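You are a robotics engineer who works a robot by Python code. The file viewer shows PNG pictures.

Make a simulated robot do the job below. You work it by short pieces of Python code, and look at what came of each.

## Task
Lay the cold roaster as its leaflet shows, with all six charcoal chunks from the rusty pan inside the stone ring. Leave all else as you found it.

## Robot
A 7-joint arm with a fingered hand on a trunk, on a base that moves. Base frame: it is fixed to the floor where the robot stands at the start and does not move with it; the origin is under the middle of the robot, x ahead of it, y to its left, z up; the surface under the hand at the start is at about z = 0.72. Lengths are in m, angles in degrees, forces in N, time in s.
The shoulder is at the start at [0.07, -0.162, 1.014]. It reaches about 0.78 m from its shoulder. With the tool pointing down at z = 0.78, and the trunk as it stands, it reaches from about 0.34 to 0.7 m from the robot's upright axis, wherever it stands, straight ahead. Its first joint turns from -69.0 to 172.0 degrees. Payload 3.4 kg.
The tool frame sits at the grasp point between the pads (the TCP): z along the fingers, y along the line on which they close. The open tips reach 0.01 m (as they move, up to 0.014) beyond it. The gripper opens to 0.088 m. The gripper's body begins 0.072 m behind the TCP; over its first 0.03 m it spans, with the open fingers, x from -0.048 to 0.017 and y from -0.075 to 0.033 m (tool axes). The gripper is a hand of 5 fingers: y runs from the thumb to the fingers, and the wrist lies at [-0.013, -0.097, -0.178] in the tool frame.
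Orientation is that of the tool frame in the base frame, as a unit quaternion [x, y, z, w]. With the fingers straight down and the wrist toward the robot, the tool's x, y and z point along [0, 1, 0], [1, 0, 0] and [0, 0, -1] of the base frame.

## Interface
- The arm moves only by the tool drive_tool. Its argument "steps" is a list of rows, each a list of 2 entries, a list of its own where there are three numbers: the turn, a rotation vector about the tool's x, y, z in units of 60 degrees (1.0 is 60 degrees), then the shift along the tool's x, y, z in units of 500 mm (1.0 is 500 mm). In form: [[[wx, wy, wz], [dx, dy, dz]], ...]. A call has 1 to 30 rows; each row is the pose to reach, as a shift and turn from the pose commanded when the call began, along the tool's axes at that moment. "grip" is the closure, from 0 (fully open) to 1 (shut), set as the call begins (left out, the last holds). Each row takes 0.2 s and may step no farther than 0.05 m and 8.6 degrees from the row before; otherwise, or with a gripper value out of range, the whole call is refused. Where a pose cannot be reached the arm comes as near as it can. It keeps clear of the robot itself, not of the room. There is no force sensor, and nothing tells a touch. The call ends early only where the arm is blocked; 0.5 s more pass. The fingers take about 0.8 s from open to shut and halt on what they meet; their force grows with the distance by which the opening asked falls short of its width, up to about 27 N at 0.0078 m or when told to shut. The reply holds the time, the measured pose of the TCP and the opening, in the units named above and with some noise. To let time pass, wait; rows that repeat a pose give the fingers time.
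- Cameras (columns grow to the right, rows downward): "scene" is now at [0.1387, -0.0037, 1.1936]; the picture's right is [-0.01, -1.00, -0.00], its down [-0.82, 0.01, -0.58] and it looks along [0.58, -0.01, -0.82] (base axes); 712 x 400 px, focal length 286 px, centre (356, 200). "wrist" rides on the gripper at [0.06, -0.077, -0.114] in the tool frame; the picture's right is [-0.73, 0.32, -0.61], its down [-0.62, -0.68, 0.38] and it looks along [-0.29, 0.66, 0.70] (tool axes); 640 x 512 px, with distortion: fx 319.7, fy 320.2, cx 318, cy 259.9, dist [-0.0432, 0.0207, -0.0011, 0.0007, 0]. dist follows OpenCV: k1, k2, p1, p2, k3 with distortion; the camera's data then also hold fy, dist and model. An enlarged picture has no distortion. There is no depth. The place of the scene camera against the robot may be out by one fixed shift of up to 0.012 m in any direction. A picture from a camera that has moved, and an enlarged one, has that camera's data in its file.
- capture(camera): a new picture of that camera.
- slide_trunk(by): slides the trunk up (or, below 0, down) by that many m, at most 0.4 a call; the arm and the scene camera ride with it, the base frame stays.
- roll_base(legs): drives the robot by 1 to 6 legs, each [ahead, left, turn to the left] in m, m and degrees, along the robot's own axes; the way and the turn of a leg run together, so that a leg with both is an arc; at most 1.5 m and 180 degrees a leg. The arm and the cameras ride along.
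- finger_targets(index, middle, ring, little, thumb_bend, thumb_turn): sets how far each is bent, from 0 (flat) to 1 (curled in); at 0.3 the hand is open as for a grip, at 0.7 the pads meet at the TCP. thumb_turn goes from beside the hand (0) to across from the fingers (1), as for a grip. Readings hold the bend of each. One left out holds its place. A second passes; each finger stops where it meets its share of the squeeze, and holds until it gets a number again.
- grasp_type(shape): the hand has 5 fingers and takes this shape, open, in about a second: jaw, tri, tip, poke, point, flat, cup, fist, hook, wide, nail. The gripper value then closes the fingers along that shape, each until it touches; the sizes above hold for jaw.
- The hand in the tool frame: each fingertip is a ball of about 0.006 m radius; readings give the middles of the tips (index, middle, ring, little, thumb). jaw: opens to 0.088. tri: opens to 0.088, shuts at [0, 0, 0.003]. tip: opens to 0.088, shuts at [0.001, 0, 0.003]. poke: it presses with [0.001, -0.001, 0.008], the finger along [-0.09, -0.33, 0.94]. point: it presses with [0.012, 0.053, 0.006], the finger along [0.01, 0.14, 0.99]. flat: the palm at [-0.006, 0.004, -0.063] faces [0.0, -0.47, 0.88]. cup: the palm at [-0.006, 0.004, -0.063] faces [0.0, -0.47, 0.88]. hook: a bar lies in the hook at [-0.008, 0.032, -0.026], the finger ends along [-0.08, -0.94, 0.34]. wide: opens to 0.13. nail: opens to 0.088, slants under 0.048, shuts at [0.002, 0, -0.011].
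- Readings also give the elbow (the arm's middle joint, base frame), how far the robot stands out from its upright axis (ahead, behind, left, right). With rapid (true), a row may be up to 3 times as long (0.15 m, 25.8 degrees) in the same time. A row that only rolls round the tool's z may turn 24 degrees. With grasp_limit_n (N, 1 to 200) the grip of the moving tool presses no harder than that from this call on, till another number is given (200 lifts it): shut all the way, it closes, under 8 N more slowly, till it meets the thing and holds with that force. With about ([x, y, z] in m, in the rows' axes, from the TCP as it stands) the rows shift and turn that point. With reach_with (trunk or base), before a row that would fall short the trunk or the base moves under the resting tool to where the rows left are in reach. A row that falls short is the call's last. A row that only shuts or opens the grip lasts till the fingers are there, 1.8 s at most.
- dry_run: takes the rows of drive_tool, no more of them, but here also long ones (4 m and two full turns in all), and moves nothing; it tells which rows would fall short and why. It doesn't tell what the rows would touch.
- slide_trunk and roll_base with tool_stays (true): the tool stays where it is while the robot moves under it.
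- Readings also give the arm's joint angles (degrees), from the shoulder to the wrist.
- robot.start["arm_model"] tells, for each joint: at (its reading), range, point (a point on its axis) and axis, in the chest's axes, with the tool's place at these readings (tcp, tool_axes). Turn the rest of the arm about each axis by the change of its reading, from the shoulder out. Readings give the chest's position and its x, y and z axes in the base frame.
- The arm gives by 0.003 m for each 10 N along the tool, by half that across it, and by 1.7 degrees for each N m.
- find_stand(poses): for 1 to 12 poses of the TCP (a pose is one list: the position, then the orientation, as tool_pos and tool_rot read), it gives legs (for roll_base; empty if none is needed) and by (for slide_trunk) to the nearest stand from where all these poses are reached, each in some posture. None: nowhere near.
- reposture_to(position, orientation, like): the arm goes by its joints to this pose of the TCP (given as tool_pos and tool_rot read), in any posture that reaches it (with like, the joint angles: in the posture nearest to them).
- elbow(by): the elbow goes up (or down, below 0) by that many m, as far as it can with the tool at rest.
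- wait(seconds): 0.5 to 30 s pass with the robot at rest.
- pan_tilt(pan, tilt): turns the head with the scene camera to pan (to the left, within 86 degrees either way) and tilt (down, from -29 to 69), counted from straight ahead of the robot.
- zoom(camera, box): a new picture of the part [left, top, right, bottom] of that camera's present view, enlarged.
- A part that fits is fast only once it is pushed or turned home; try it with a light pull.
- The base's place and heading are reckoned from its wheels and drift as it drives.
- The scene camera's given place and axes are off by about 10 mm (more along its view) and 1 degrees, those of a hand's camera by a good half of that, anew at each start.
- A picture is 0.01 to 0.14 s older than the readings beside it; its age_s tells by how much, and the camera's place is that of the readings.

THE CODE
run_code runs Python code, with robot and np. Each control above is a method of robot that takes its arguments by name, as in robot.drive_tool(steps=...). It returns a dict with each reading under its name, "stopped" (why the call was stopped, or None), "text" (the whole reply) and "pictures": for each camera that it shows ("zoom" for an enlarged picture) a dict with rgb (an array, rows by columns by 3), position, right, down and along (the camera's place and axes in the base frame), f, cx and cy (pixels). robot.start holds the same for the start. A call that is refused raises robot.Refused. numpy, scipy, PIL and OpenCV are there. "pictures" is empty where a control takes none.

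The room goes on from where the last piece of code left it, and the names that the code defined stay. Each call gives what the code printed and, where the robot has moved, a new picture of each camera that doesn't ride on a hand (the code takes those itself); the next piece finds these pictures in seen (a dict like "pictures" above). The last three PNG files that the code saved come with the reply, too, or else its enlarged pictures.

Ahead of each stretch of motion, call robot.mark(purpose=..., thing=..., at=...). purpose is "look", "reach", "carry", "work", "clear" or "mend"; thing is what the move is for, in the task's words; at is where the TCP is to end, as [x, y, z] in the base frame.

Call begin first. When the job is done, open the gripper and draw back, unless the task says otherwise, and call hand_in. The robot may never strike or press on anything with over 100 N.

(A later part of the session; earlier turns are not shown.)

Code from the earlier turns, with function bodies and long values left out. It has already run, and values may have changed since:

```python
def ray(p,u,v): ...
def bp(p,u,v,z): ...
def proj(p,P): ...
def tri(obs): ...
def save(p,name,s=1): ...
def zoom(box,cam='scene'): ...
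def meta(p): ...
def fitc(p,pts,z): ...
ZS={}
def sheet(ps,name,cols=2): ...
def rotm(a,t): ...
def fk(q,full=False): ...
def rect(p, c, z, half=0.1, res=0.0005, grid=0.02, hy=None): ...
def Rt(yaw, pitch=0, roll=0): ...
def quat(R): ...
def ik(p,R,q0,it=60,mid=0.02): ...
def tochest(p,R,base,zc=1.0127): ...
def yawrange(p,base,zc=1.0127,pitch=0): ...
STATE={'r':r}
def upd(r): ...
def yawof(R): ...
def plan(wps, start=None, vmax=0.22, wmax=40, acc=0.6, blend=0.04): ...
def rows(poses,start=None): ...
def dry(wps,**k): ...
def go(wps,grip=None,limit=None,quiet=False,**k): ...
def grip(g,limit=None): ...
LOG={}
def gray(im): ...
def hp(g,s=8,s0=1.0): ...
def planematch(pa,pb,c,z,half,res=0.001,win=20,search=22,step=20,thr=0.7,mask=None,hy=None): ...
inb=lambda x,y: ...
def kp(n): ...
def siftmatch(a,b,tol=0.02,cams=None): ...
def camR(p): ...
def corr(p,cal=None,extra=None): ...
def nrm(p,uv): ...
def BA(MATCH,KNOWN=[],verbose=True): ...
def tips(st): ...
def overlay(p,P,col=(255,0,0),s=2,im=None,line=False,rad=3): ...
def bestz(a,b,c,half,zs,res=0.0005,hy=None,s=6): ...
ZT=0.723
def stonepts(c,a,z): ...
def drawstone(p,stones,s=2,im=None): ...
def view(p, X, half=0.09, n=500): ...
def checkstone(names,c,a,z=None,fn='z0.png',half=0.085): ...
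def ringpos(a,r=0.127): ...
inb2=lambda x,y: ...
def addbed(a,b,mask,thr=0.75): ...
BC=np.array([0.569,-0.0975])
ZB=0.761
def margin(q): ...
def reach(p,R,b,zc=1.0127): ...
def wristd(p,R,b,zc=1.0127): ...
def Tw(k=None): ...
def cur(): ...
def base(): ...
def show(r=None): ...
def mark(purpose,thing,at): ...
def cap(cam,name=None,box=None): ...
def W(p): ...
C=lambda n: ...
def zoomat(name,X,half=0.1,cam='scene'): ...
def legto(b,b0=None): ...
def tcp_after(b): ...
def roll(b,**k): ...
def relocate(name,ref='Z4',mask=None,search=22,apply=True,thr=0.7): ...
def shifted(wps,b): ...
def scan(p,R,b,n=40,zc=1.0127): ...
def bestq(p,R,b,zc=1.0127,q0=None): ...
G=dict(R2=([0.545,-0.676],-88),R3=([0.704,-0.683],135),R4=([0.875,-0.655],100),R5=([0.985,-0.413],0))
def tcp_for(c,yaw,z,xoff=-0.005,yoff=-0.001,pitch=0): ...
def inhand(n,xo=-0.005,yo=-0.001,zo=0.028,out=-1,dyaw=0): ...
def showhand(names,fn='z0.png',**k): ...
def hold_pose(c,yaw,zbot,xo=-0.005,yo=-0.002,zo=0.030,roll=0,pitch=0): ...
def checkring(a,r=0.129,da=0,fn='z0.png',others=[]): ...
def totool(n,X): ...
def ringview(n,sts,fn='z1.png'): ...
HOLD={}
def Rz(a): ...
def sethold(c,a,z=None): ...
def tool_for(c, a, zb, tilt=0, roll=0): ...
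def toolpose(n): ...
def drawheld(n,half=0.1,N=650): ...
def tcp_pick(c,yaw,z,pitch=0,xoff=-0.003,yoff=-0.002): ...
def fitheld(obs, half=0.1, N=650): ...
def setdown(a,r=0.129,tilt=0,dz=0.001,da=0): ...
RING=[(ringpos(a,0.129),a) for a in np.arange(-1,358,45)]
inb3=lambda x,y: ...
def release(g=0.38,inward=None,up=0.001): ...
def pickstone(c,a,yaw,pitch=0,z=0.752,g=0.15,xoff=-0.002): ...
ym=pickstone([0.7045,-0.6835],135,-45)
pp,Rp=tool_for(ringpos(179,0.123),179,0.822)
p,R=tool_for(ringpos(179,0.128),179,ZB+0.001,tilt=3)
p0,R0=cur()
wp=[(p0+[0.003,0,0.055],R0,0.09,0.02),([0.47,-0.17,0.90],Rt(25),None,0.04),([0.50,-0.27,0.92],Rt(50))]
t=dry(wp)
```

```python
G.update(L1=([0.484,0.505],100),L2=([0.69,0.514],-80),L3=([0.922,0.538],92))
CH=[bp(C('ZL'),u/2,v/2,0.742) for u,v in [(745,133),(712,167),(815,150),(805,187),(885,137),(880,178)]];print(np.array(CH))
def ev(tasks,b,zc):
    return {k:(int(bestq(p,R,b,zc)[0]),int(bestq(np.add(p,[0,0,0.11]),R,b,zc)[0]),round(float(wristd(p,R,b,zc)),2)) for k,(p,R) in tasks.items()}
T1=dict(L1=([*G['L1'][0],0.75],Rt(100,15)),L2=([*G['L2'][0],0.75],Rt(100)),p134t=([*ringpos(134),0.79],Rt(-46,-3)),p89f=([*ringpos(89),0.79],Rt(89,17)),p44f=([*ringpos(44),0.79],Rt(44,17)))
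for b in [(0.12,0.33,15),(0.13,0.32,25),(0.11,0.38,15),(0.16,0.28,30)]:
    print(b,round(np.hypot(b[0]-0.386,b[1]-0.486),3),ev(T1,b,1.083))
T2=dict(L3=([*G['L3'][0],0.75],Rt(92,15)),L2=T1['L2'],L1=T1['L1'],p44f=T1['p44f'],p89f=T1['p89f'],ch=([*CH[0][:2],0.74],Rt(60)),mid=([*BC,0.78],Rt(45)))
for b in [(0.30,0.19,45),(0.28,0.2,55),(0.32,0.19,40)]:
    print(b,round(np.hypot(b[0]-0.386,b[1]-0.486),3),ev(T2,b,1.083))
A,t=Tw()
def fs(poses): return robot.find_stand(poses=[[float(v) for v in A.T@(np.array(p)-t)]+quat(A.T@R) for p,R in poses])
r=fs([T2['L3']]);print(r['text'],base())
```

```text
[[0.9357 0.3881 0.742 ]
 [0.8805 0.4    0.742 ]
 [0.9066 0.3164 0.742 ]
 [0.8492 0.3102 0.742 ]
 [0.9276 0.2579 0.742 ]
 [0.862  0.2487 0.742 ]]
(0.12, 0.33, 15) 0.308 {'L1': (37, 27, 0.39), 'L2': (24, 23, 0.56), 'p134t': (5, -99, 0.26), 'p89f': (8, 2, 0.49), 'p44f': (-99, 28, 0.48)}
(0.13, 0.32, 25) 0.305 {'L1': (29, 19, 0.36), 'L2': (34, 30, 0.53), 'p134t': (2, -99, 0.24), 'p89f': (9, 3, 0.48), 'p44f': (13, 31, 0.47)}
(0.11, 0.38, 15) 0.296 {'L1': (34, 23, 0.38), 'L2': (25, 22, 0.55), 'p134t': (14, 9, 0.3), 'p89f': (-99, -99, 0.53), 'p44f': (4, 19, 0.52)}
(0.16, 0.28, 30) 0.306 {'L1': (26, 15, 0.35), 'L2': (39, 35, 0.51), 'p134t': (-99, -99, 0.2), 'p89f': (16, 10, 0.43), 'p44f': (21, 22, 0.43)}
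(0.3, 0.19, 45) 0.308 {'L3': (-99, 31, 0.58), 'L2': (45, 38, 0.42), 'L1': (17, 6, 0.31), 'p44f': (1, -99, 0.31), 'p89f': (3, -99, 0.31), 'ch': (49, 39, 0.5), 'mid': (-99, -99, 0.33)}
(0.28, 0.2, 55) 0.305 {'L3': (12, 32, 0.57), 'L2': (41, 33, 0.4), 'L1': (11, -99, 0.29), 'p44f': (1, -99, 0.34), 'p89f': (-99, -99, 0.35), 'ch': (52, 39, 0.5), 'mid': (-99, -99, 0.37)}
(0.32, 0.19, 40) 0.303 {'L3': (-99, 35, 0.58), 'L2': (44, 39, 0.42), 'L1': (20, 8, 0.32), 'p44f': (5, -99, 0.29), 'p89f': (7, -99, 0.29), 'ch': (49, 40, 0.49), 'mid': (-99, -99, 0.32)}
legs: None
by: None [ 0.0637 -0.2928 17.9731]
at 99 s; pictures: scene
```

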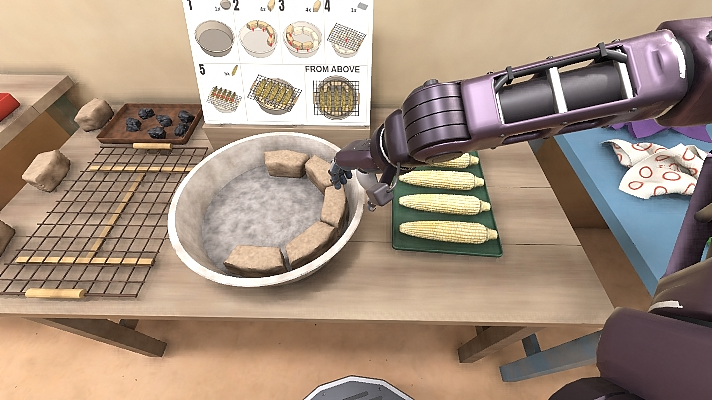

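```python
import time
t0=time.time()
T1b={k:T1[k] for k in ['L2','p134t','p89f','p44f']}
for b in [(0.10,0.34,10),(0.115,0.35,15),(0.10,0.36,22),(0.08,0.33,25),(0.10,0.35,30)]:
    print(b,round(np.hypot(b[0]-0.386,b[1]-0.486),3),ev(T1b,b,1.083))
T3=dict(p44f=T1['p44f'],p89f=T1['p89f'],ch=([*CH[0][:2],0.74],Rt(45)),ch1=([*CH[1][:2],0.74],Rt(80)),mid=([*BC,0.78],Rt(70)),mid2=([*BC,0.78],Rt(20)))
for b in [(0.27,0.17,25),(0.3,0.18,15),(0.25,0.2,30),(0.33,0.18,10)]:
    print(b,round(np.hypot(b[0]-0.386,b[1]-0.486),3),ev(T3,b,1.083))
print(time.time()-t0)
for p,R in [([0.88,0.5,0.75],Rt(92,15)),([0.9,0.45,0.75],Rt(92,15)),([0.922,0.538,0.75],Rt(92,15,15)),([0.922,0.538,0.75],Rt(92,15,-15)),([0.8,0.55,0.75],Rt(92,15))]:
    r=fs([(p,R)]);b=base()
    if r['legs']:
        for l in r['legs']: b=b+np.r_[(Rz(b[2])@[l[0],l[1],0])[:2],l[2]]
    print(p,R[:,2].round(2),r['text'].replace('\n',' '),b)
```

```text
(0.1, 0.34, 10) 0.321 {'L2': (-99, 10, 0.59), 'p134t': (10, 5, 0.28), 'p89f': (4, 1, 0.52), 'p44f': (33, 30, 0.51)}
(0.115, 0.35, 15) 0.303 {'L2': (25, 23, 0.56), 'p134t': (8, 3, 0.27), 'p89f': (4, -99, 0.51), 'p44f': (1, 25, 0.5)}
(0.1, 0.36, 22) 0.313 {'L2': (26, 23, 0.55), 'p134t': (12, 7, 0.29), 'p89f': (-99, -99, 0.53), 'p44f': (-99, 25, 0.52)}
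(0.08, 0.33, 25) 0.343 {'L2': (19, 19, 0.57), 'p134t': (11, 5, 0.28), 'p89f': (-99, -99, 0.52), 'p44f': (-99, 28, 0.51)}
(0.1, 0.35, 30) 0.317 {'L2': (31, 27, 0.53), 'p134t': (11, 6, 0.28), 'p89f': (1, -99, 0.52), 'p44f': (13, 23, 0.51)}
(0.27, 0.17, 25) 0.337 {'p44f': (11, 1, 0.28), 'p89f': (12, 3, 0.29), 'ch': (29, 38, 0.56), 'ch1': (33, 34, 0.56), 'mid': (18, 6, 0.31), 'mid2': (2, -99, 0.25)}
(0.3, 0.18, 15) 0.318 {'p44f': (8, -99, 0.27), 'p89f': (10, 1, 0.28), 'ch': (23, 31, 0.56), 'ch1': (26, 32, 0.56), 'mid': (15, 9, 0.3), 'mid2': (-99, -99, 0.24)}
(0.25, 0.2, 30) 0.317 {'p44f': (18, 10, 0.32), 'p89f': (20, 12, 0.32), 'ch': (37, 39, 0.56), 'ch1': (37, 33, 0.55), 'mid': (15, 3, 0.35), 'mid2': (9, -99, 0.29)}
(0.33, 0.18, 10) 0.311 {'p44f': (4, -99, 0.26), 'p89f': (6, -99, 0.26), 'ch': (21, 26, 0.55), 'ch1': (23, 29, 0.55), 'mid': (11, 5, 0.29), 'mid2': (-99, -99, 0.22)}
11.558725595474243
[0.88, 0.5, 0.75] [-0.01  0.26 -0.97] legs: [[0.375, 0.375, 0.0], [0.0, 0.0, 15.0]] by: -0.1 [ 0.3047  0.1796 32.9731]
[0.9, 0.45, 0.75] [-0.01  0.26 -0.97] legs: [[0.375, 0.375, 0.0], [0.0, 0.0, 15.0]] by: -0.1 [ 0.3047  0.1796 32.9731]
[0.922, 0.538, 0.75] [-0.27  0.24 -0.93] legs: None by: None [ 0.0637 -0.2928 17.9731]
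[0.922, 0.538, 0.75] [ 0.25  0.26 -0.93] legs: [[0.3, 0.45, 0.0], [0.0, 0.0, 60.0]] by: -0.2 [ 0.2102  0.2278 77.9731]
[0.8, 0.55, 0.75] [-0.01  0.26 -0.97] legs: [[0.3, 0.45, 0.0], [0.0, 0.0, 60.0]] by: -0.2 [ 0.2102  0.2278 77.9731]
at 99 s; pictures: scene
```

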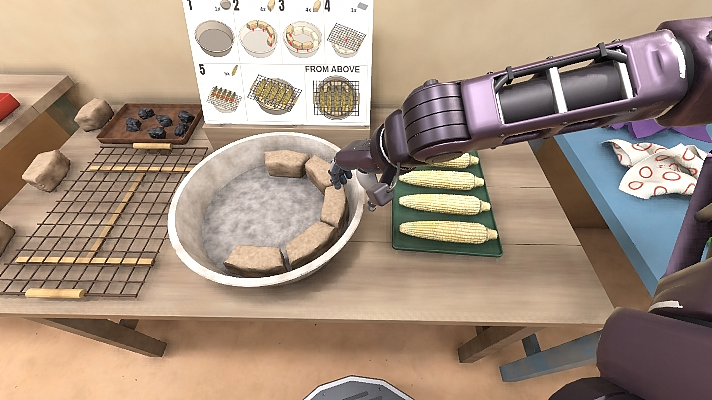

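```python
T4=dict(L3=([*G['L3'][0],0.75],Rt(92,15,-15)),p44=([*ringpos(44),0.79],Rt(44,17,-15)),p89=([*ringpos(89),0.79],Rt(89,17,-15)),p44f=T1['p44f'],p89f=T1['p89f'],mid=([*BC,0.78],Rt(60)),midp=([*BC,0.78],Rt(60,15)))
for b in [(0.27,0.205,38),(0.28,0.2,32),(0.26,0.21,45)]:
  for zc in (0.99,1.083):
    print(b,zc,round(np.hypot(b[0]-0.386,b[1]-0.486),3),ev(T4,b,zc))
SF=(0.10,0.36,22)
print(tcp_after(SF))
```

```text
(0.27, 0.205, 38) 0.99 0.304 {'L3': (39, 39, 0.55), 'p44': (-99, -99, 0.24), 'p89': (-99, -99, 0.27), 'p44f': (-99, -99, 0.29), 'p89f': (1, -99, 0.29), 'mid': (-99, -99, 0.33), 'midp': (-99, -99, 0.36)}
(0.27, 0.205, 38) 1.083 0.304 {'L3': (-99, 41, 0.58), 'p44': (10, -99, 0.28), 'p89': (4, -99, 0.3), 'p44f': (15, -99, 0.32), 'p89f': (12, 1, 0.32), 'mid': (2, -99, 0.35), 'midp': (-99, -99, 0.39)}
(0.28, 0.2, 32) 0.99 0.305 {'L3': (30, 38, 0.56), 'p44': (-99, -99, 0.23), 'p89': (1, -99, 0.25), 'p44f': (4, 2, 0.27), 'p89f': (7, 3, 0.27), 'mid': (-99, -99, 0.31), 'midp': (-99, -99, 0.34)}
(0.28, 0.2, 32) 1.083 0.305 {'L3': (-99, 33, 0.59), 'p44': (7, -99, 0.27), 'p89': (10, -99, 0.29), 'p44f': (15, 2, 0.3), 'p89f': (16, 5, 0.31), 'mid': (7, -99, 0.33), 'midp': (3, -99, 0.37)}
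(0.26, 0.21, 45) 0.99 0.303 {'L3': (46, 39, 0.54), 'p44': (6, -99, 0.26), 'p89': (-99, -99, 0.29), 'p44f': (-99, -99, 0.31), 'p89f': (-99, -99, 0.31), 'mid': (-99, -99, 0.35), 'midp': (-99, -99, 0.39)}
(0.26, 0.21, 45) 1.083 0.303 {'L3': (26, 45, 0.57), 'p44': (14, -99, 0.3), 'p89': (-99, -99, 0.32), 'p44f': (-99, -99, 0.34), 'p89f': (5, -99, 0.34), 'mid': (-99, -99, 0.37), 'midp': (-99, -99, 0.41)}
[0.5342 0.4105 0.9221]
at 99 s; pictures: none, as the robot has not moved
```

```python
mark('reach','stone',tcp_after(SF))
roll(SF)
upd(robot.pan_tilt(pan=-25,tilt=50))
inb4=lambda x,y:np.hypot(x-BC[0],y-BC[1])<0.09
cap('scene','S26');zoomat('Z26',[*BC,ZB],0.22)
for k in ['L1','L2','L3']: zoomat('D'+k,[*G[k][0],0.748],0.1)
cap('wrist','W18')
relocate('Z26',mask=inb4);relocate('Z26',search=6,mask=inb4)
sheet([drawstone(view(C(n),[*G[k][0],0.748],0.09),[(*G[k],ZT)],1) for n,k in [('DL1','L1'),('DL2','L2'),('DL3','L3'),('W18','L1'),('W18','L2'),('W18','L3')]],'z0.png',3)
ringview('Z26',RING)
```

```text
t 103.0 pos [0.5316 0.42   0.9217] yaw 54.3 z [-0.007  0.004 -1.   ] w 0.0569 q [122.6, 54.9, -125.5, 134.2, 66.1, -46.6, 57.2] elb [0.4826, 0.0828, 1.1768] base [ 0.0969  0.3623 22.1731] stop None
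reloc n 133 shift [ 0.0007 -0.0009] deg -0.06532357513826781 res 4.620159396743172e-05
reloc n 132 shift [-0. -0.] deg -0.002495243845041876 res 4.312054124483433e-05
at 104 s; pictures: scene, z0.png, z1.png
```

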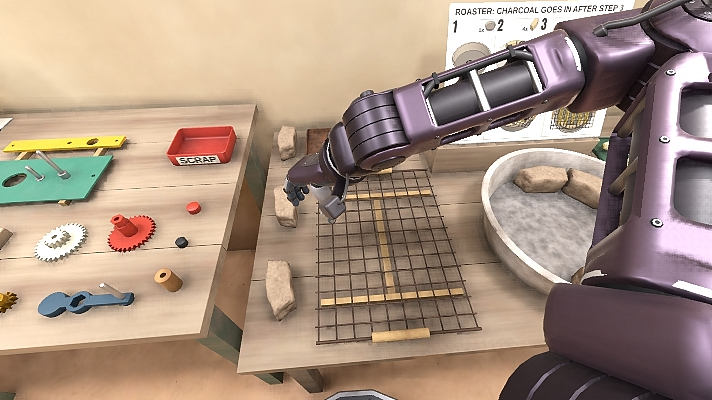

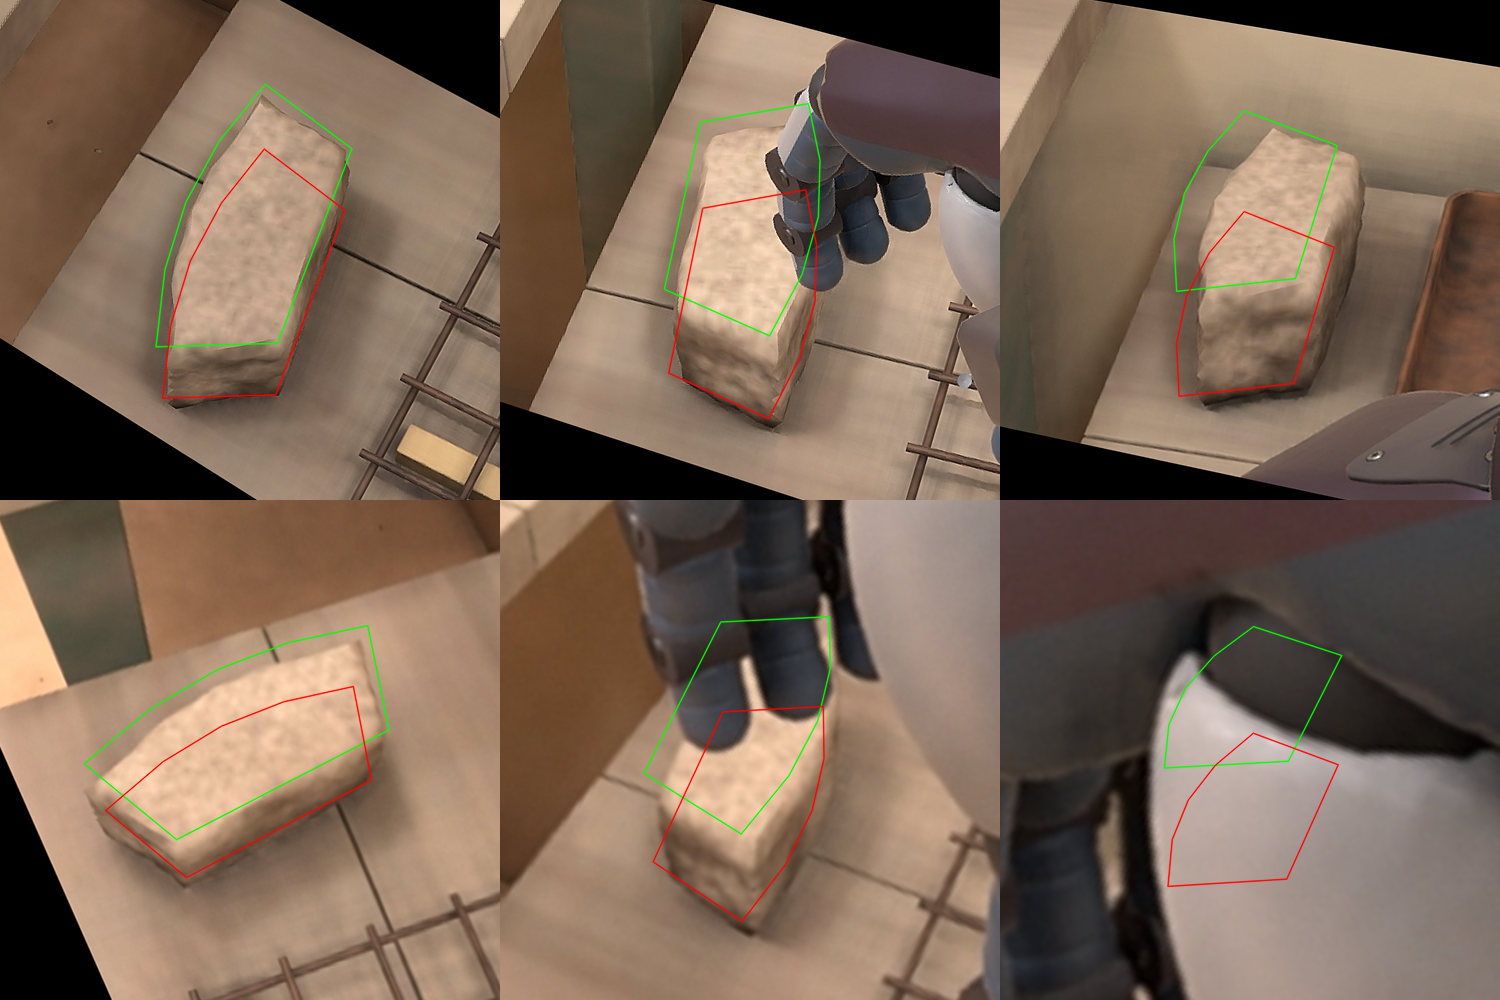

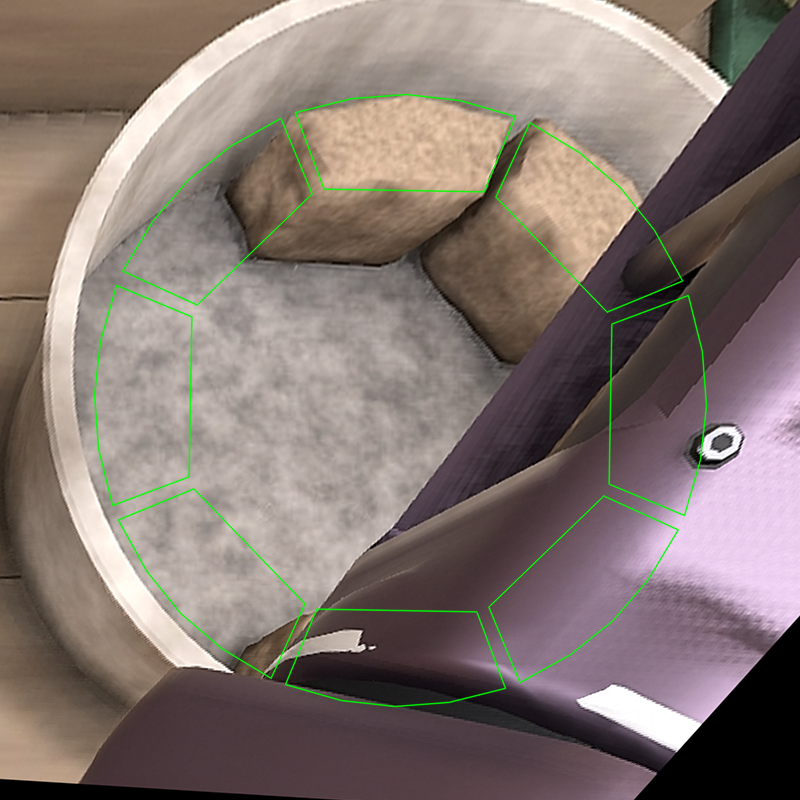

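```python
print('left table corner',tri([(C('S26'),257,104),(C('ZL'),495/2,20/2)]))
G.update(L1=([0.482,0.502],101),L2=([0.686,0.511],-80),L3=([0.918,0.528],92))
pre,Rpre=tcp_pick(G['L2'][0],100,0.83)
pp=np.array([*ringpos(134,0.123),0.85]);Rp=Rt(-46)
t=dry([(pre,Rpre),(pre-[0,0,0.08],Rpre),(pre+[-0.03,-0.03,0.05],Rpre),([0.56,0.2,0.89],Rt(20)),(pp+[0,0.02,0.04],Rp),(pp,Rp),(pp-[0.004,-0.004,0.06],Rt(-46,-3))])
if 'every row' in t:
    mark('reach','stone',pre)
    go([(pre+[-0.02,-0.01,0.025],Rt(95),None,0.03),(pre,Rpre)],grip=0.15)
    cap('wrist','W19');zoomat('Z27',[*G['L2'][0],0.76],0.12)
    sheet([drawstone(view(C(n),[*G['L2'][0],0.748],0.1,600),[(*G['L2'],ZT)],1) for n in ['Z27','W19']],'z0.png')
```

```text
left table corner (array([1.001 , 0.6081, 0.8212]), [array([-0. ,  0.3]), array([ 0.1, -0.5])])
30 every row is in reach
fingertips at the last pose, as now bent (base frame): [[0.51, -0.024, 0.785], [0.5, -0.035, 0.785], [0.49, -0.044, 0.787], [0.483, -0.053, 0.798], [0.46, 0.021, 0.789]]
t 106.3 pos [0.683  0.5124 0.8298] yaw 100.1 z [-0.002  0.004 -1.   ] w 0.076 q [86.0, 28.5, -99.7, 59.8, 125.1, -55.6, -60.0] elb [0.5386, 0.2327, 1.0584] base [ 0.0981  0.362  22.1053] stop None
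at 106 s; pictures: scene, z0.png
```

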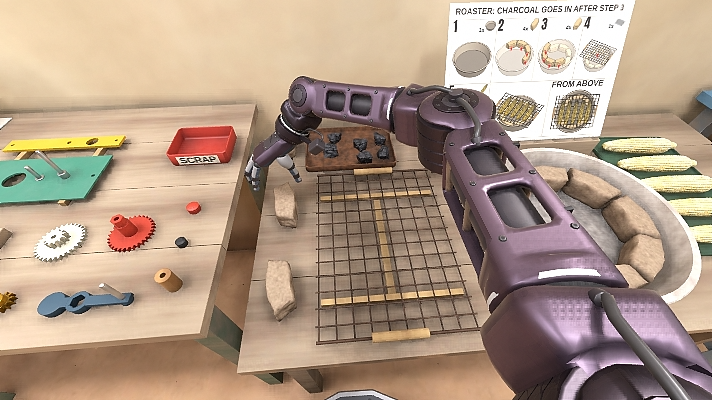

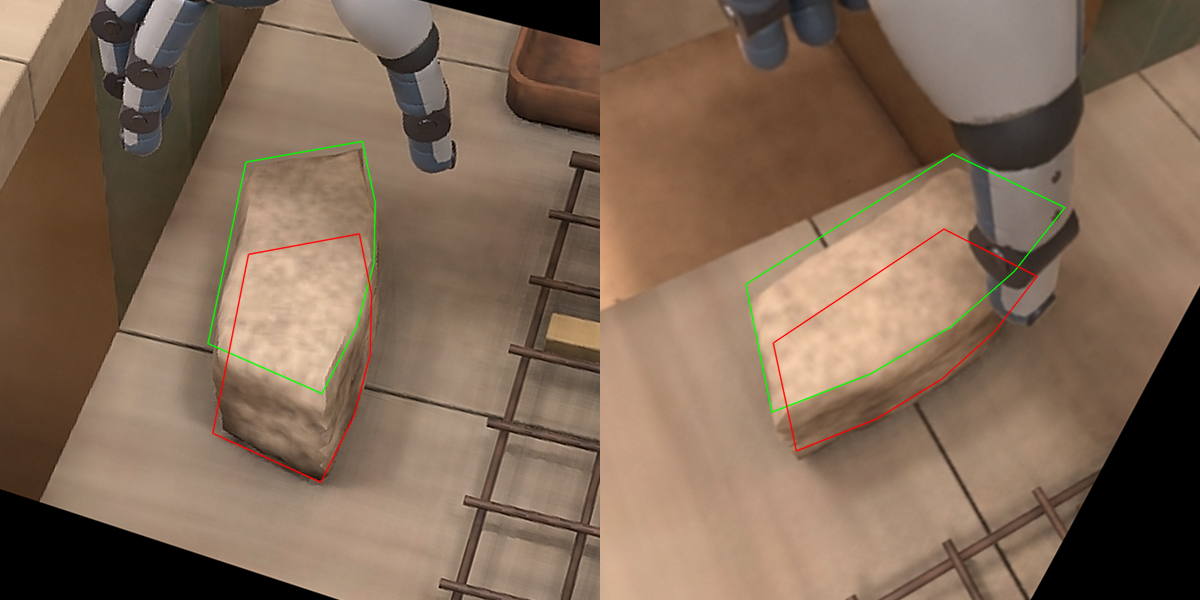

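```python
ym=pickstone([0.6855,0.5095],-80,100,g=0.2)
HOLD['t'][1]=ym
p0,R0=cur()
pp,Rp=tool_for(ringpos(134,0.123),134,0.822)
wp=[(p0+[0,0,0.05],R0,0.07,0.025),(p0+[-0.04,-0.05,0.125],Rt(85),None,0.05),([0.57,0.2,0.89],Rt(10),None,0.05),(pp+[0.01,0.025,0.04],Rt(-42),None,0.03),(pp,Rp,0.1)]
t=dry(wp+[(pp-[0.005,0,0.06],Rp)])
if 'every row' in t:
    mark('carry','stone',pp)
    go(wp);print(STATE['r']['fingertips'])
    cap('wrist','W20');zoomat('Z28',[*ringpos(134),0.83],0.13)
    sheet([drawheld(n) for n in ['Z28','W20']],'z0.png')
```

```text
t 107.9 pos [0.6836 0.5089 0.7516] yaw 100.1 z [ 0.003 -0.006 -1.   ] w 0.0691 q [77.4, 24.6, -99.4, 50.9, 125.9, -52.1, -68.4] elb [0.5317, 0.2491, 1.0151] base [ 0.0982  0.362  22.1053] stop None
t 109.5 pos [0.6835 0.5085 0.7518] yaw 100.2 z [ 0.003 -0.006 -1.   ] w 0.0423 q [77.4, 24.7, -99.5, 51.0, 125.9, -52.1, -68.4] elb [0.5317, 0.2491, 1.0151] base [ 0.0981  0.362  22.1053] stop None
[[0.0055, 0.0249, 0.0026], [-0.0088, 0.0264, 0.0033], [-0.0234, 0.0266, 0.0008], [-0.0361, 0.0273, -0.0094], [0.0003, -0.03, 0.0017]] [0.53, 0.52, 0.52, 0.53, 0.51, 1.0]
hold [-0.0021  0.0008  0.0288]
mid y -0.002175
28 every row is in reach
fingertips at the last pose, as now bent (base frame): [[0.503, -0.019, 0.787], [0.494, -0.029, 0.787], [0.484, -0.039, 0.789], [0.475, -0.049, 0.8], [0.462, 0.017, 0.788]]
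t 115.9 pos [ 0.4845 -0.0052  0.8489] yaw -46.0 z [-0.005  0.007 -1.   ] w 0.0331 q [67.9, 123.0, -93.3, 137.5, 41.8, -67.7, 100.1] elb [0.208, -0.065, 1.137] base [ 0.0981  0.362  22.1053] stop None
[[0.0055, 0.0249, 0.0026], [-0.0085, 0.025, 0.0047], [-0.0231, 0.0253, 0.0007], [-0.0364, 0.0245, -0.0096], [-0.0001, -0.0302, 0.0035]]
at 116 s; pictures: scene, z0.png
```

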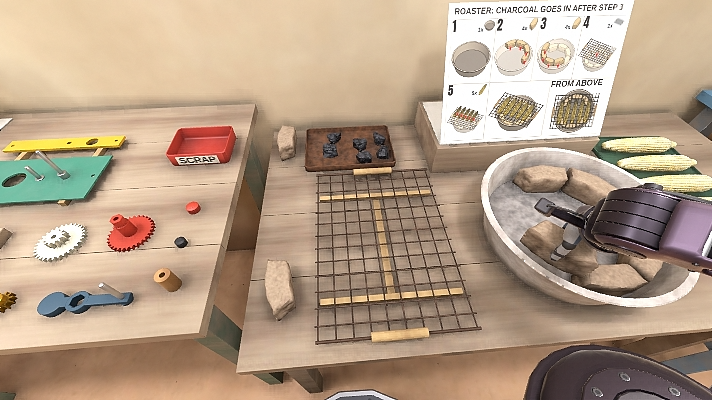

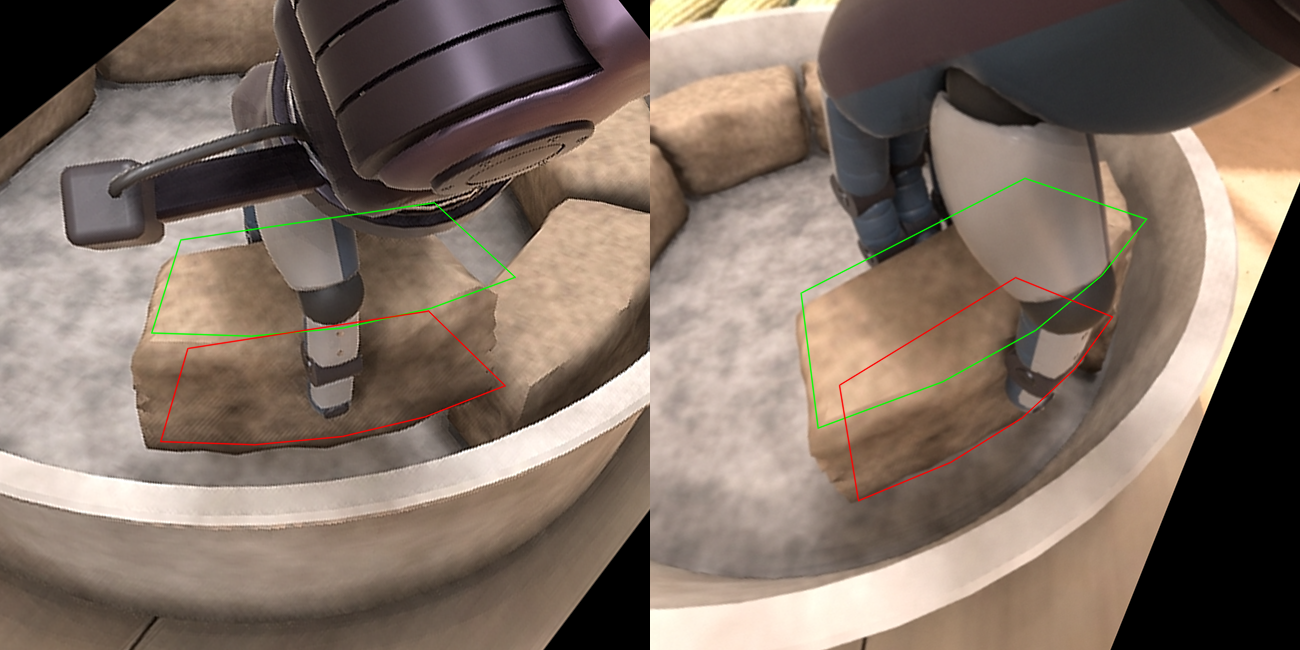

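```python
fitheld([('W20',6,1,162,441),('W20',6,0,205,501),('W20',0,1,148,318),('W20',2,1,483,230),('Z28',6,0,147,448),('Z28',6,1,136,350),('Z28',0,1,165,263),('Z28',2,1,496,293)])
sheet([drawheld(n) for n in ['Z28','W20']],'z1.png')
p,R=tool_for(ringpos(134,0.128),134,ZB+0.001,tilt=2);print(p,yawof(R),R[:,2])
t=dry([(p,R)])
if 'every row' in t:
    setdown(134,0.128,tilt=2,dz=0.001)
    checkring(134)
```

```text
d tool [0.0021 0.001  0.0053] rot [ 2.2835 -1.0866 -0.9619] rms 0.9345962884874495
[ 0.4805 -0.0077  0.7961] -44.890674114460076 [ 0.0121  0.0428 -0.999 ]
3 every row is in reach
fingertips at the last pose, as now bent (base frame): [[0.505, -0.021, 0.794], [0.495, -0.031, 0.792], [0.485, -0.041, 0.796], [0.475, -0.051, 0.805], [0.462, 0.014, 0.795]]
t 117.5 pos [ 0.4837 -0.0081  0.796 ] yaw -45.0 z [ 0.011  0.035 -0.999] w 0.0331 q [69.3, 119.5, -106.6, 133.5, 29.8, -60.3, 107.7] elb [0.2202, -0.065, 1.1241] base [ 0.0982  0.362  22.1053] stop None
aim [ 0.4805 -0.0077  0.7961] [[0.0055, 0.0249, 0.0026], [-0.0085, 0.025, 0.0047], [-0.0231, 0.0253, 0.0007], [-0.0364, 0.0245, -0.0096], [-0.0001, -0.0302, 0.0035]]
at 118 s; pictures: scene, z1.png, z0.png
```

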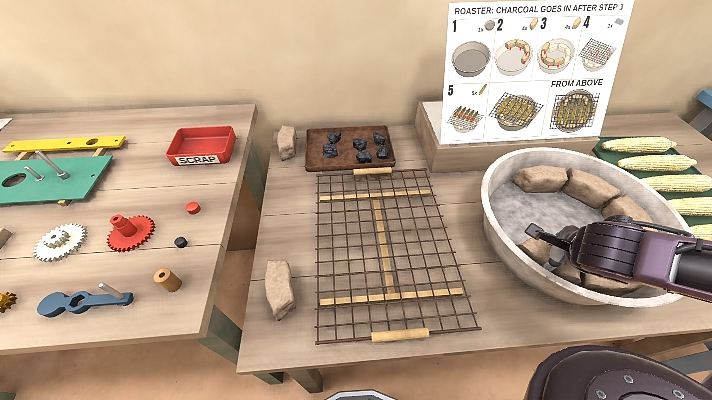

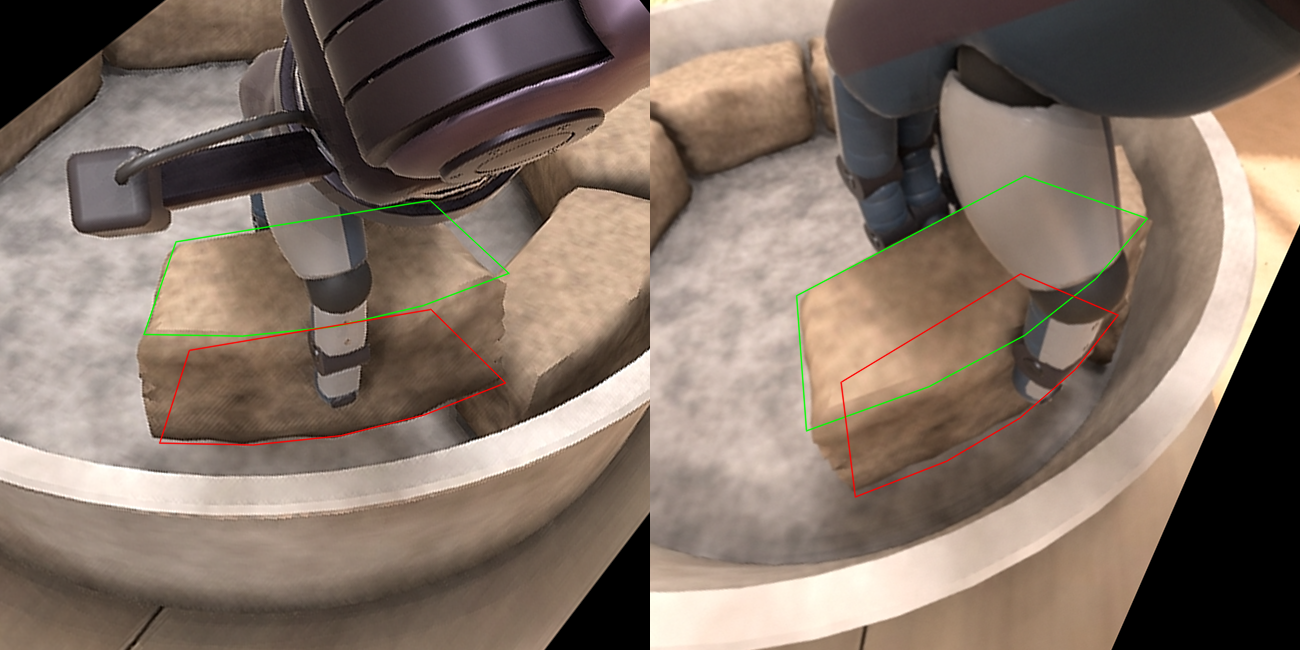

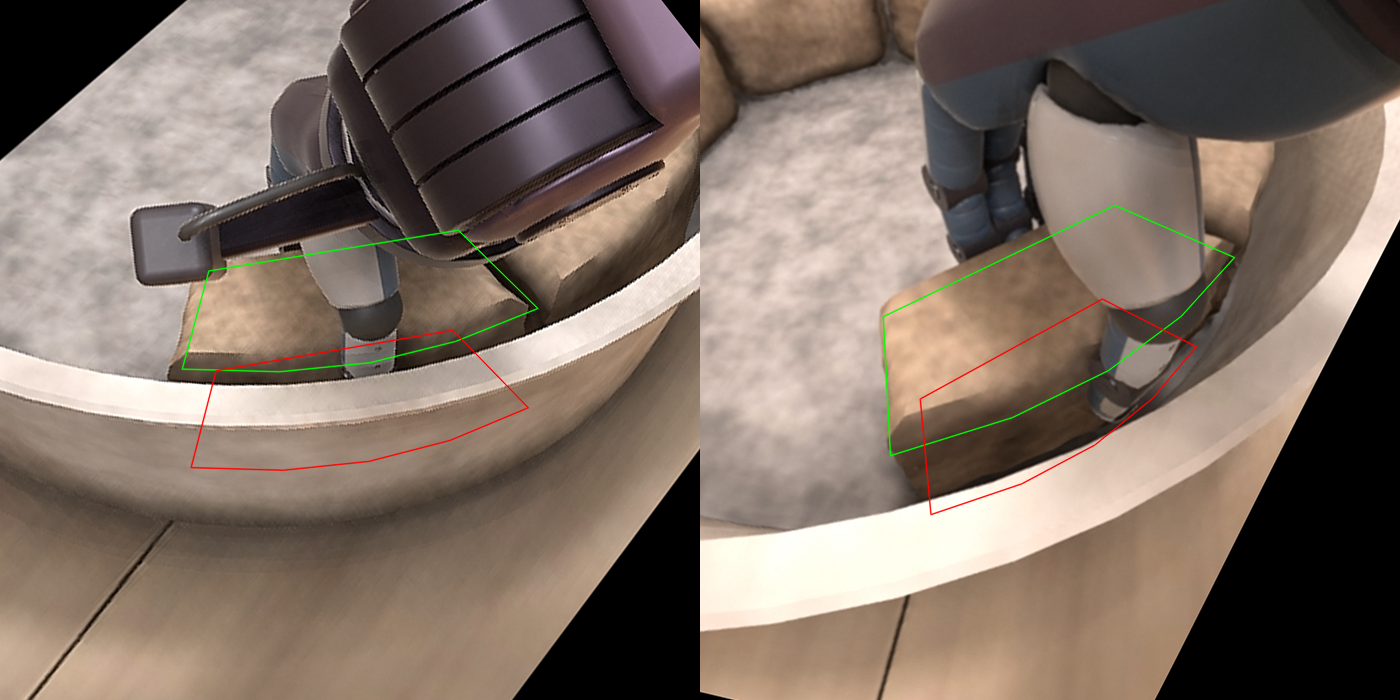

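```python
p0,R0=cur();p=p0+[-0.003,0.0005,-0.002]
mark('carry','stone',p)
go([(p,R0,0.03)])
mark('clear','stone',[0.49,0.04,0.89])
release(up=0.001)
p0,R0=cur()
pre,Rpre=tcp_pick(G['L1'][0],101,0.83,15)
wp=[(p0+[0.002,-0.002,0.055],R0,0.09,0.02),([0.52,0.05,0.885],Rt(-25),None,0.04),([0.56,0.28,0.88],Rt(50,8),None,0.06),(pre+[0.01,-0.02,0.02],Rt(97,15),None,0.03),(pre,Rpre)]
t=dry(wp+[(pre-[0,0,0.08],Rpre),(pre+[0,0,0.05],Rpre)])
if 'every row' in t:
    mark('reach','stone',pre)
    go(wp)
    cap('wrist','W21');zoomat('Z29',[*BC,ZB],0.22);zoomat('Z30',[*G['L1'][0],0.76],0.12)
    sheet([drawstone(view(C(n),[*G['L1'][0],0.748],0.1,600),[(*G['L1'],ZT)],1) for n in ['Z30','W21']],'z0.png')
    ringview('Z29',RING)
```

```text
t 118.1 pos [ 0.4782 -0.0074  0.7937] yaw -45.0 z [ 0.013  0.036 -0.999] w 0.0331 q [69.3, 120.0, -107.4, 133.9, 28.8, -60.0, 108.3] elb [0.2177, -0.0674, 1.12] base [ 0.0982  0.362  22.1053] stop None
t 119.7 pos [ 0.4787 -0.0097  0.7967] yaw -45.1 z [ 0.013  0.036 -0.999] w 0.0555 q [69.1, 120.3, -106.8, 133.8, 29.4, -59.9, 107.7] elb [0.2175, -0.0681, 1.1258] base [ 0.0982  0.362  22.1053] stop None
28 every row is in reach
fingertips at the last pose, as now bent (base frame): [[0.47, 0.536, 0.888], [0.484, 0.539, 0.887], [0.497, 0.542, 0.891], [0.51, 0.543, 0.901], [0.487, 0.474, 0.87]]
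t 125.4 pos [0.4768 0.5052 0.8326] yaw 101.1 z [-0.056  0.261 -0.964] w 0.0554 q [61.6, 50.2, -77.3, 120.6, 83.3, -39.8, -17.0] elb [0.4927, 0.1126, 0.984] base [ 0.0981  0.362  22.1053] stop None
at 125 s; pictures: scene, z0.png, z1.png
```

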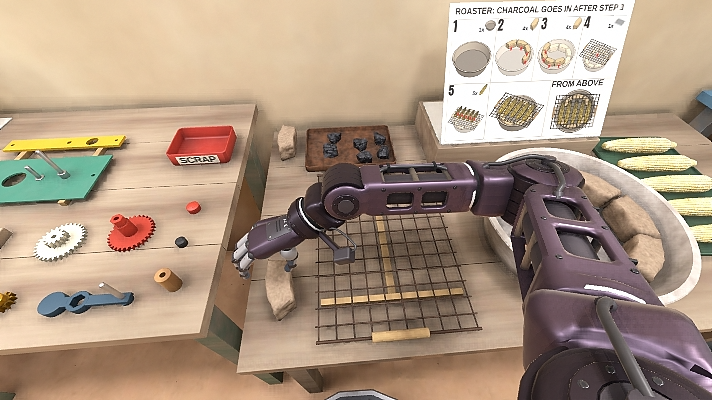

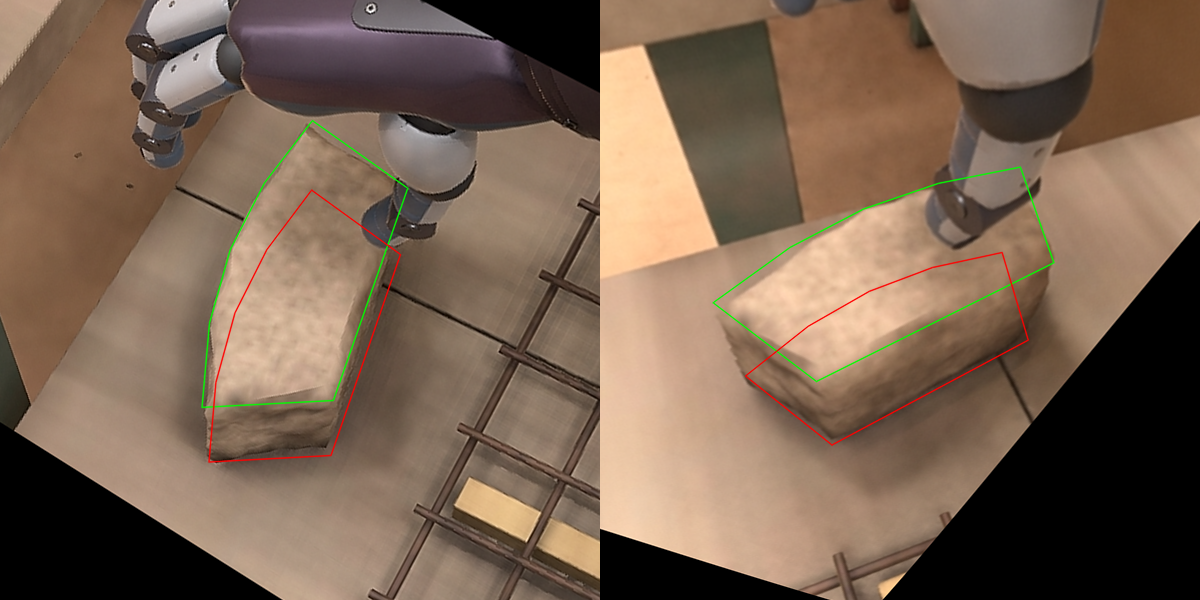

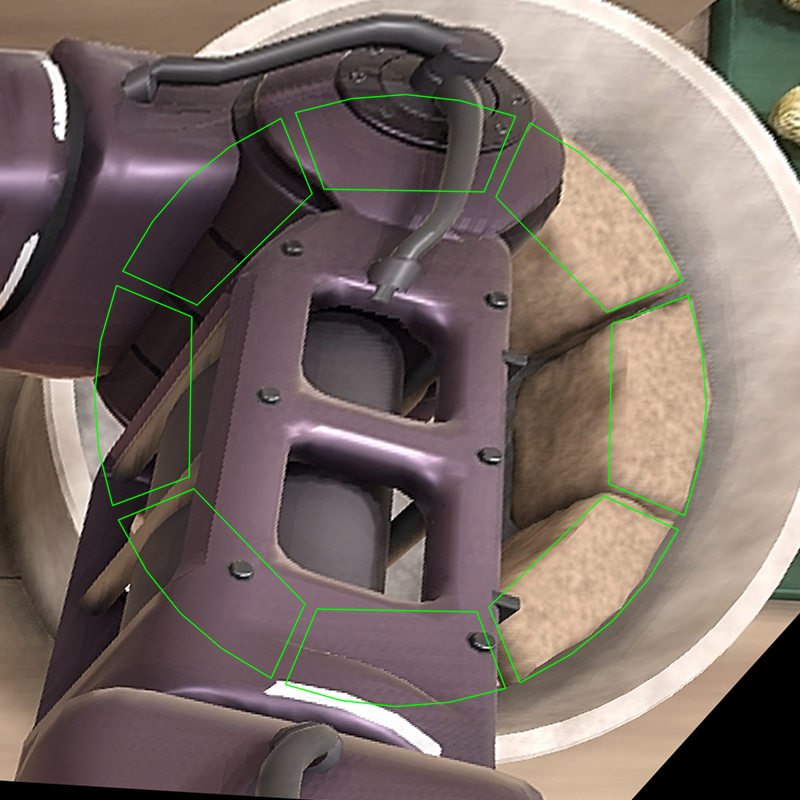

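```python
ym=pickstone([0.4825,0.502],101,101,pitch=15,z=0.751,g=0.24,xoff=-0.003)
p0,R0=cur()
wp=[(p0+[0,0,0.05],R0,0.07,0.025),(p0+[0.01,-0.04,0.12],Rt(97,15),None,0.05),([0.56,0.26,0.885],Rt(89,15))]
t=dry(wp)
if 'every row' in t:
    mark('carry','stone',[*ringpos(89),0.85])
    go(wp);print(STATE['r']['fingertips'])
    cap('wrist','W22');zoomat('Z31',cur()[0]-[0,0,0.01],0.13);zoomat('Z32',[*BC,ZB],0.22)
    sheet([drawheld(n) for n in ['Z31','W22']],'z0.png');ringview('Z32',RING)
T5=dict(p89f=T1['p89f'],p44f=T1['p44f'])
for b in [(0.16,0.25,22),(0.2,0.22,22),(0.2,0.2,30)]:
    print(b,ev(T5,b,1.083),tcp_after(b))
```

```text
t 127.0 pos [0.4791 0.5031 0.7516] yaw 101.1 z [-0.043  0.251 -0.967] w 0.0678 q [54.1, 47.8, -82.3, 111.8, 81.4, -32.1, -27.3] elb [0.4804, 0.1191, 0.9541] base [ 0.0982  0.362  22.1053] stop None
t 128.6 pos [0.4791 0.5032 0.7519] yaw 101.3 z [-0.041  0.249 -0.968] w 0.0447 q [54.1, 47.8, -82.3, 111.9, 81.4, -32.2, -27.2] elb [0.4817, 0.1158, 0.9532] base [ 0.0981  0.362  22.1053] stop None
[[0.0053, 0.0251, 0.0042], [-0.0082, 0.0241, 0.0032], [-0.0232, 0.0261, -0.0005], [-0.0362, 0.0249, -0.0091], [0.0001, -0.0331, 0.0032]] [0.53, 0.52, 0.52, 0.55, 0.47, 0.99]
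hold [-0.0029 -0.0091  0.0275]
mid y -0.004249999999999999
12 every row is in reach
fingertips at the last pose, as now bent (base frame): [[0.559, 0.285, 0.885], [0.573, 0.284, 0.886], [0.587, 0.284, 0.889], [0.6, 0.28, 0.899], [0.563, 0.228, 0.871]]
t 131.6 pos [0.5592 0.2577 0.884 ] yaw 88.8 z [ 0.001  0.264 -0.965] w 0.0319 q [53.7, 90.7, -64.7, 112.5, 134.0, -48.6, -67.1] elb [0.3688, -0.0378, 1.0788] base [ 0.0981  0.362  22.1053] stop None
[[0.0043, 0.0226, 0.0034], [-0.0107, 0.0228, 0.0044], [-0.0234, 0.0239, -0.0007], [-0.0351, 0.022, -0.0094], [0.0001, -0.0331, 0.0032]]
(0.16, 0.25, 22) {'p89f': (17, 15, 0.41), 'p44f': (20, 34, 0.4)} [0.6209 0.1449 0.884 ]
(0.2, 0.22, 22) {'p89f': (22, 21, 0.37), 'p44f': (25, 21, 0.36)} [0.6609 0.1149 0.884 ]
(0.2, 0.2, 30) {'p89f': (23, 20, 0.36), 'p44f': (24, 18, 0.35)} [0.671  0.1601 0.884 ]
at 132 s; pictures: scene, z0.png, z1.png
```

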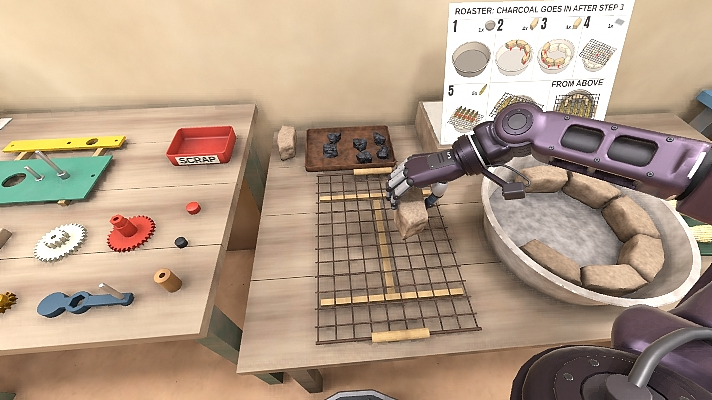

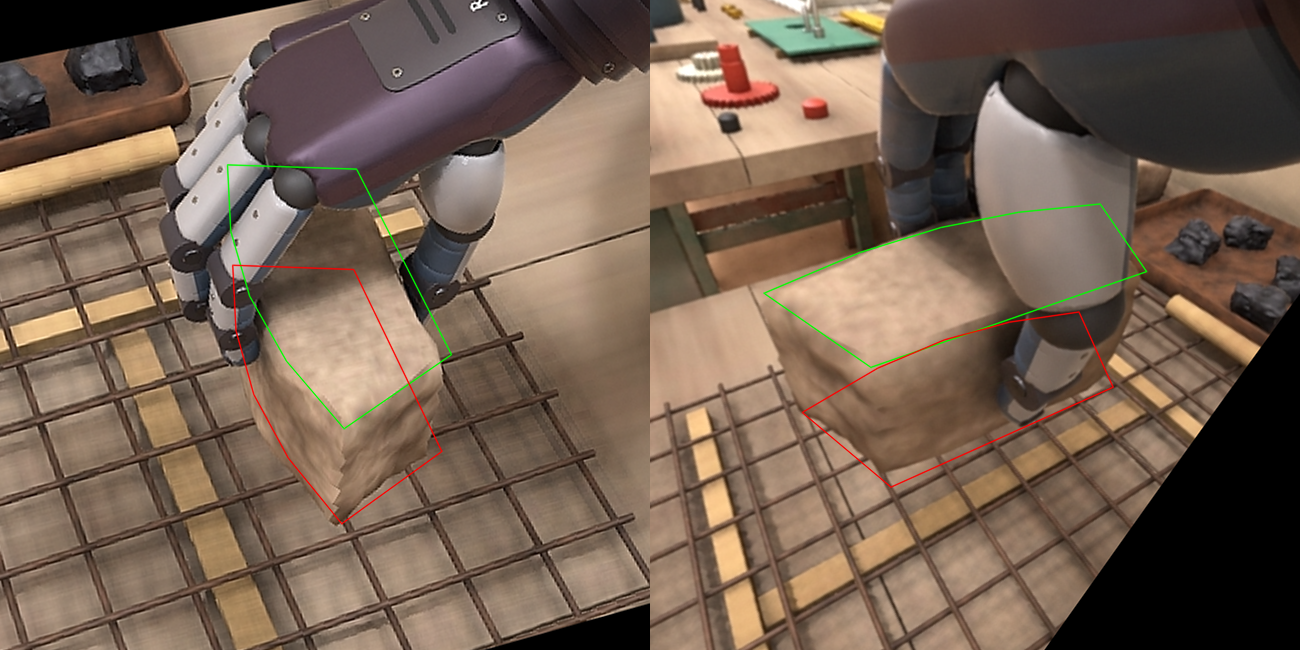

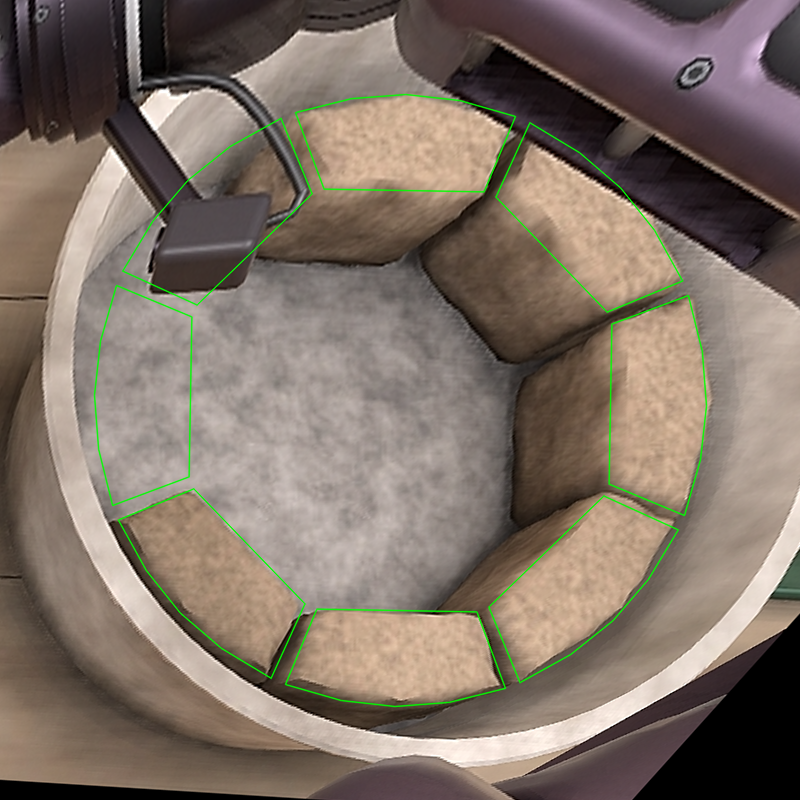

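```python
fitheld([('W22',2,1,116,296),('W22',1,0,238,474),('W22',1,1,222,362),('W22',2,0,158,410),('Z31',2,0,335,523),('Z31',2,1,347,430),('Z31',1,1,443,362),('Z31',1,0,432,452)])
mark('carry','stone',[*ringpos(89),0.85])
roll((0.2,0.22,22))
upd(robot.pan_tilt(pan=-35,tilt=54))
zoomat('Z33',[*BC,ZB],0.22);relocate('Z33',mask=inb4);relocate('Z33',search=6,mask=inb4)
pp,Rp=tool_for(ringpos(89,0.121),89,0.822,tilt=2)
wp=[(pp+[0.008,0.005,0.035],Rp,None,0.025),(pp,Rp,0.1)]
t=dry(wp+[(pp-[0,-0.005,0.06],Rp)])
if 'every row' in t:
    go(wp);print(STATE['r']['fingertips'])
    cap('wrist','W23');zoomat('Z34',[*ringpos(89),0.83],0.13)
    sheet([drawheld(n) for n in ['Z34','W23']],'z0.png')
```

```text
d tool [-0.0007  0.0022  0.0011] rot [-0.2747 -0.3478  0.7995] rms 0.9736587112111948
t 133.5 pos [0.6576 0.1179 0.8846] yaw 88.3 z [ 0.002  0.264 -0.965] w 0.0325 q [53.7, 90.7, -64.7, 112.4, 133.9, -48.6, -67.0] elb [0.463, -0.178, 1.0812] base [ 0.1991  0.2238 21.6053] stop None
reloc n 162 shift [ 0.0009 -0.0006] deg -0.008294034597219545 res 5.753162886190655e-05
reloc n 164 shift [0. 0.] deg -0.0009932484553720974 res 5.000983442206286e-05
8 every row is in reach
fingertips at the last pose, as now bent (base frame): [[0.564, 0.052, 0.795], [0.578, 0.051, 0.795], [0.593, 0.05, 0.798], [0.605, 0.046, 0.807], [0.568, -0.002, 0.779]]
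t 136.8 pos [0.5679 0.0219 0.8503] yaw 88.3 z [ 0.016  0.281 -0.96 ] w 0.0325 q [54.6, 111.5, -86.8, 118.2, 154.3, -47.5, -103.2] elb [0.3689, -0.1973, 1.1346] base [ 0.2002  0.2232 21.596 ] stop None
[[0.0052, 0.0231, 0.0032], [-0.0091, 0.0228, 0.0033], [-0.0241, 0.0232, 0.0002], [-0.0353, 0.0218, -0.0103], [0.0002, -0.0334, 0.0023]]
at 137 s; pictures: scene, z0.png
```

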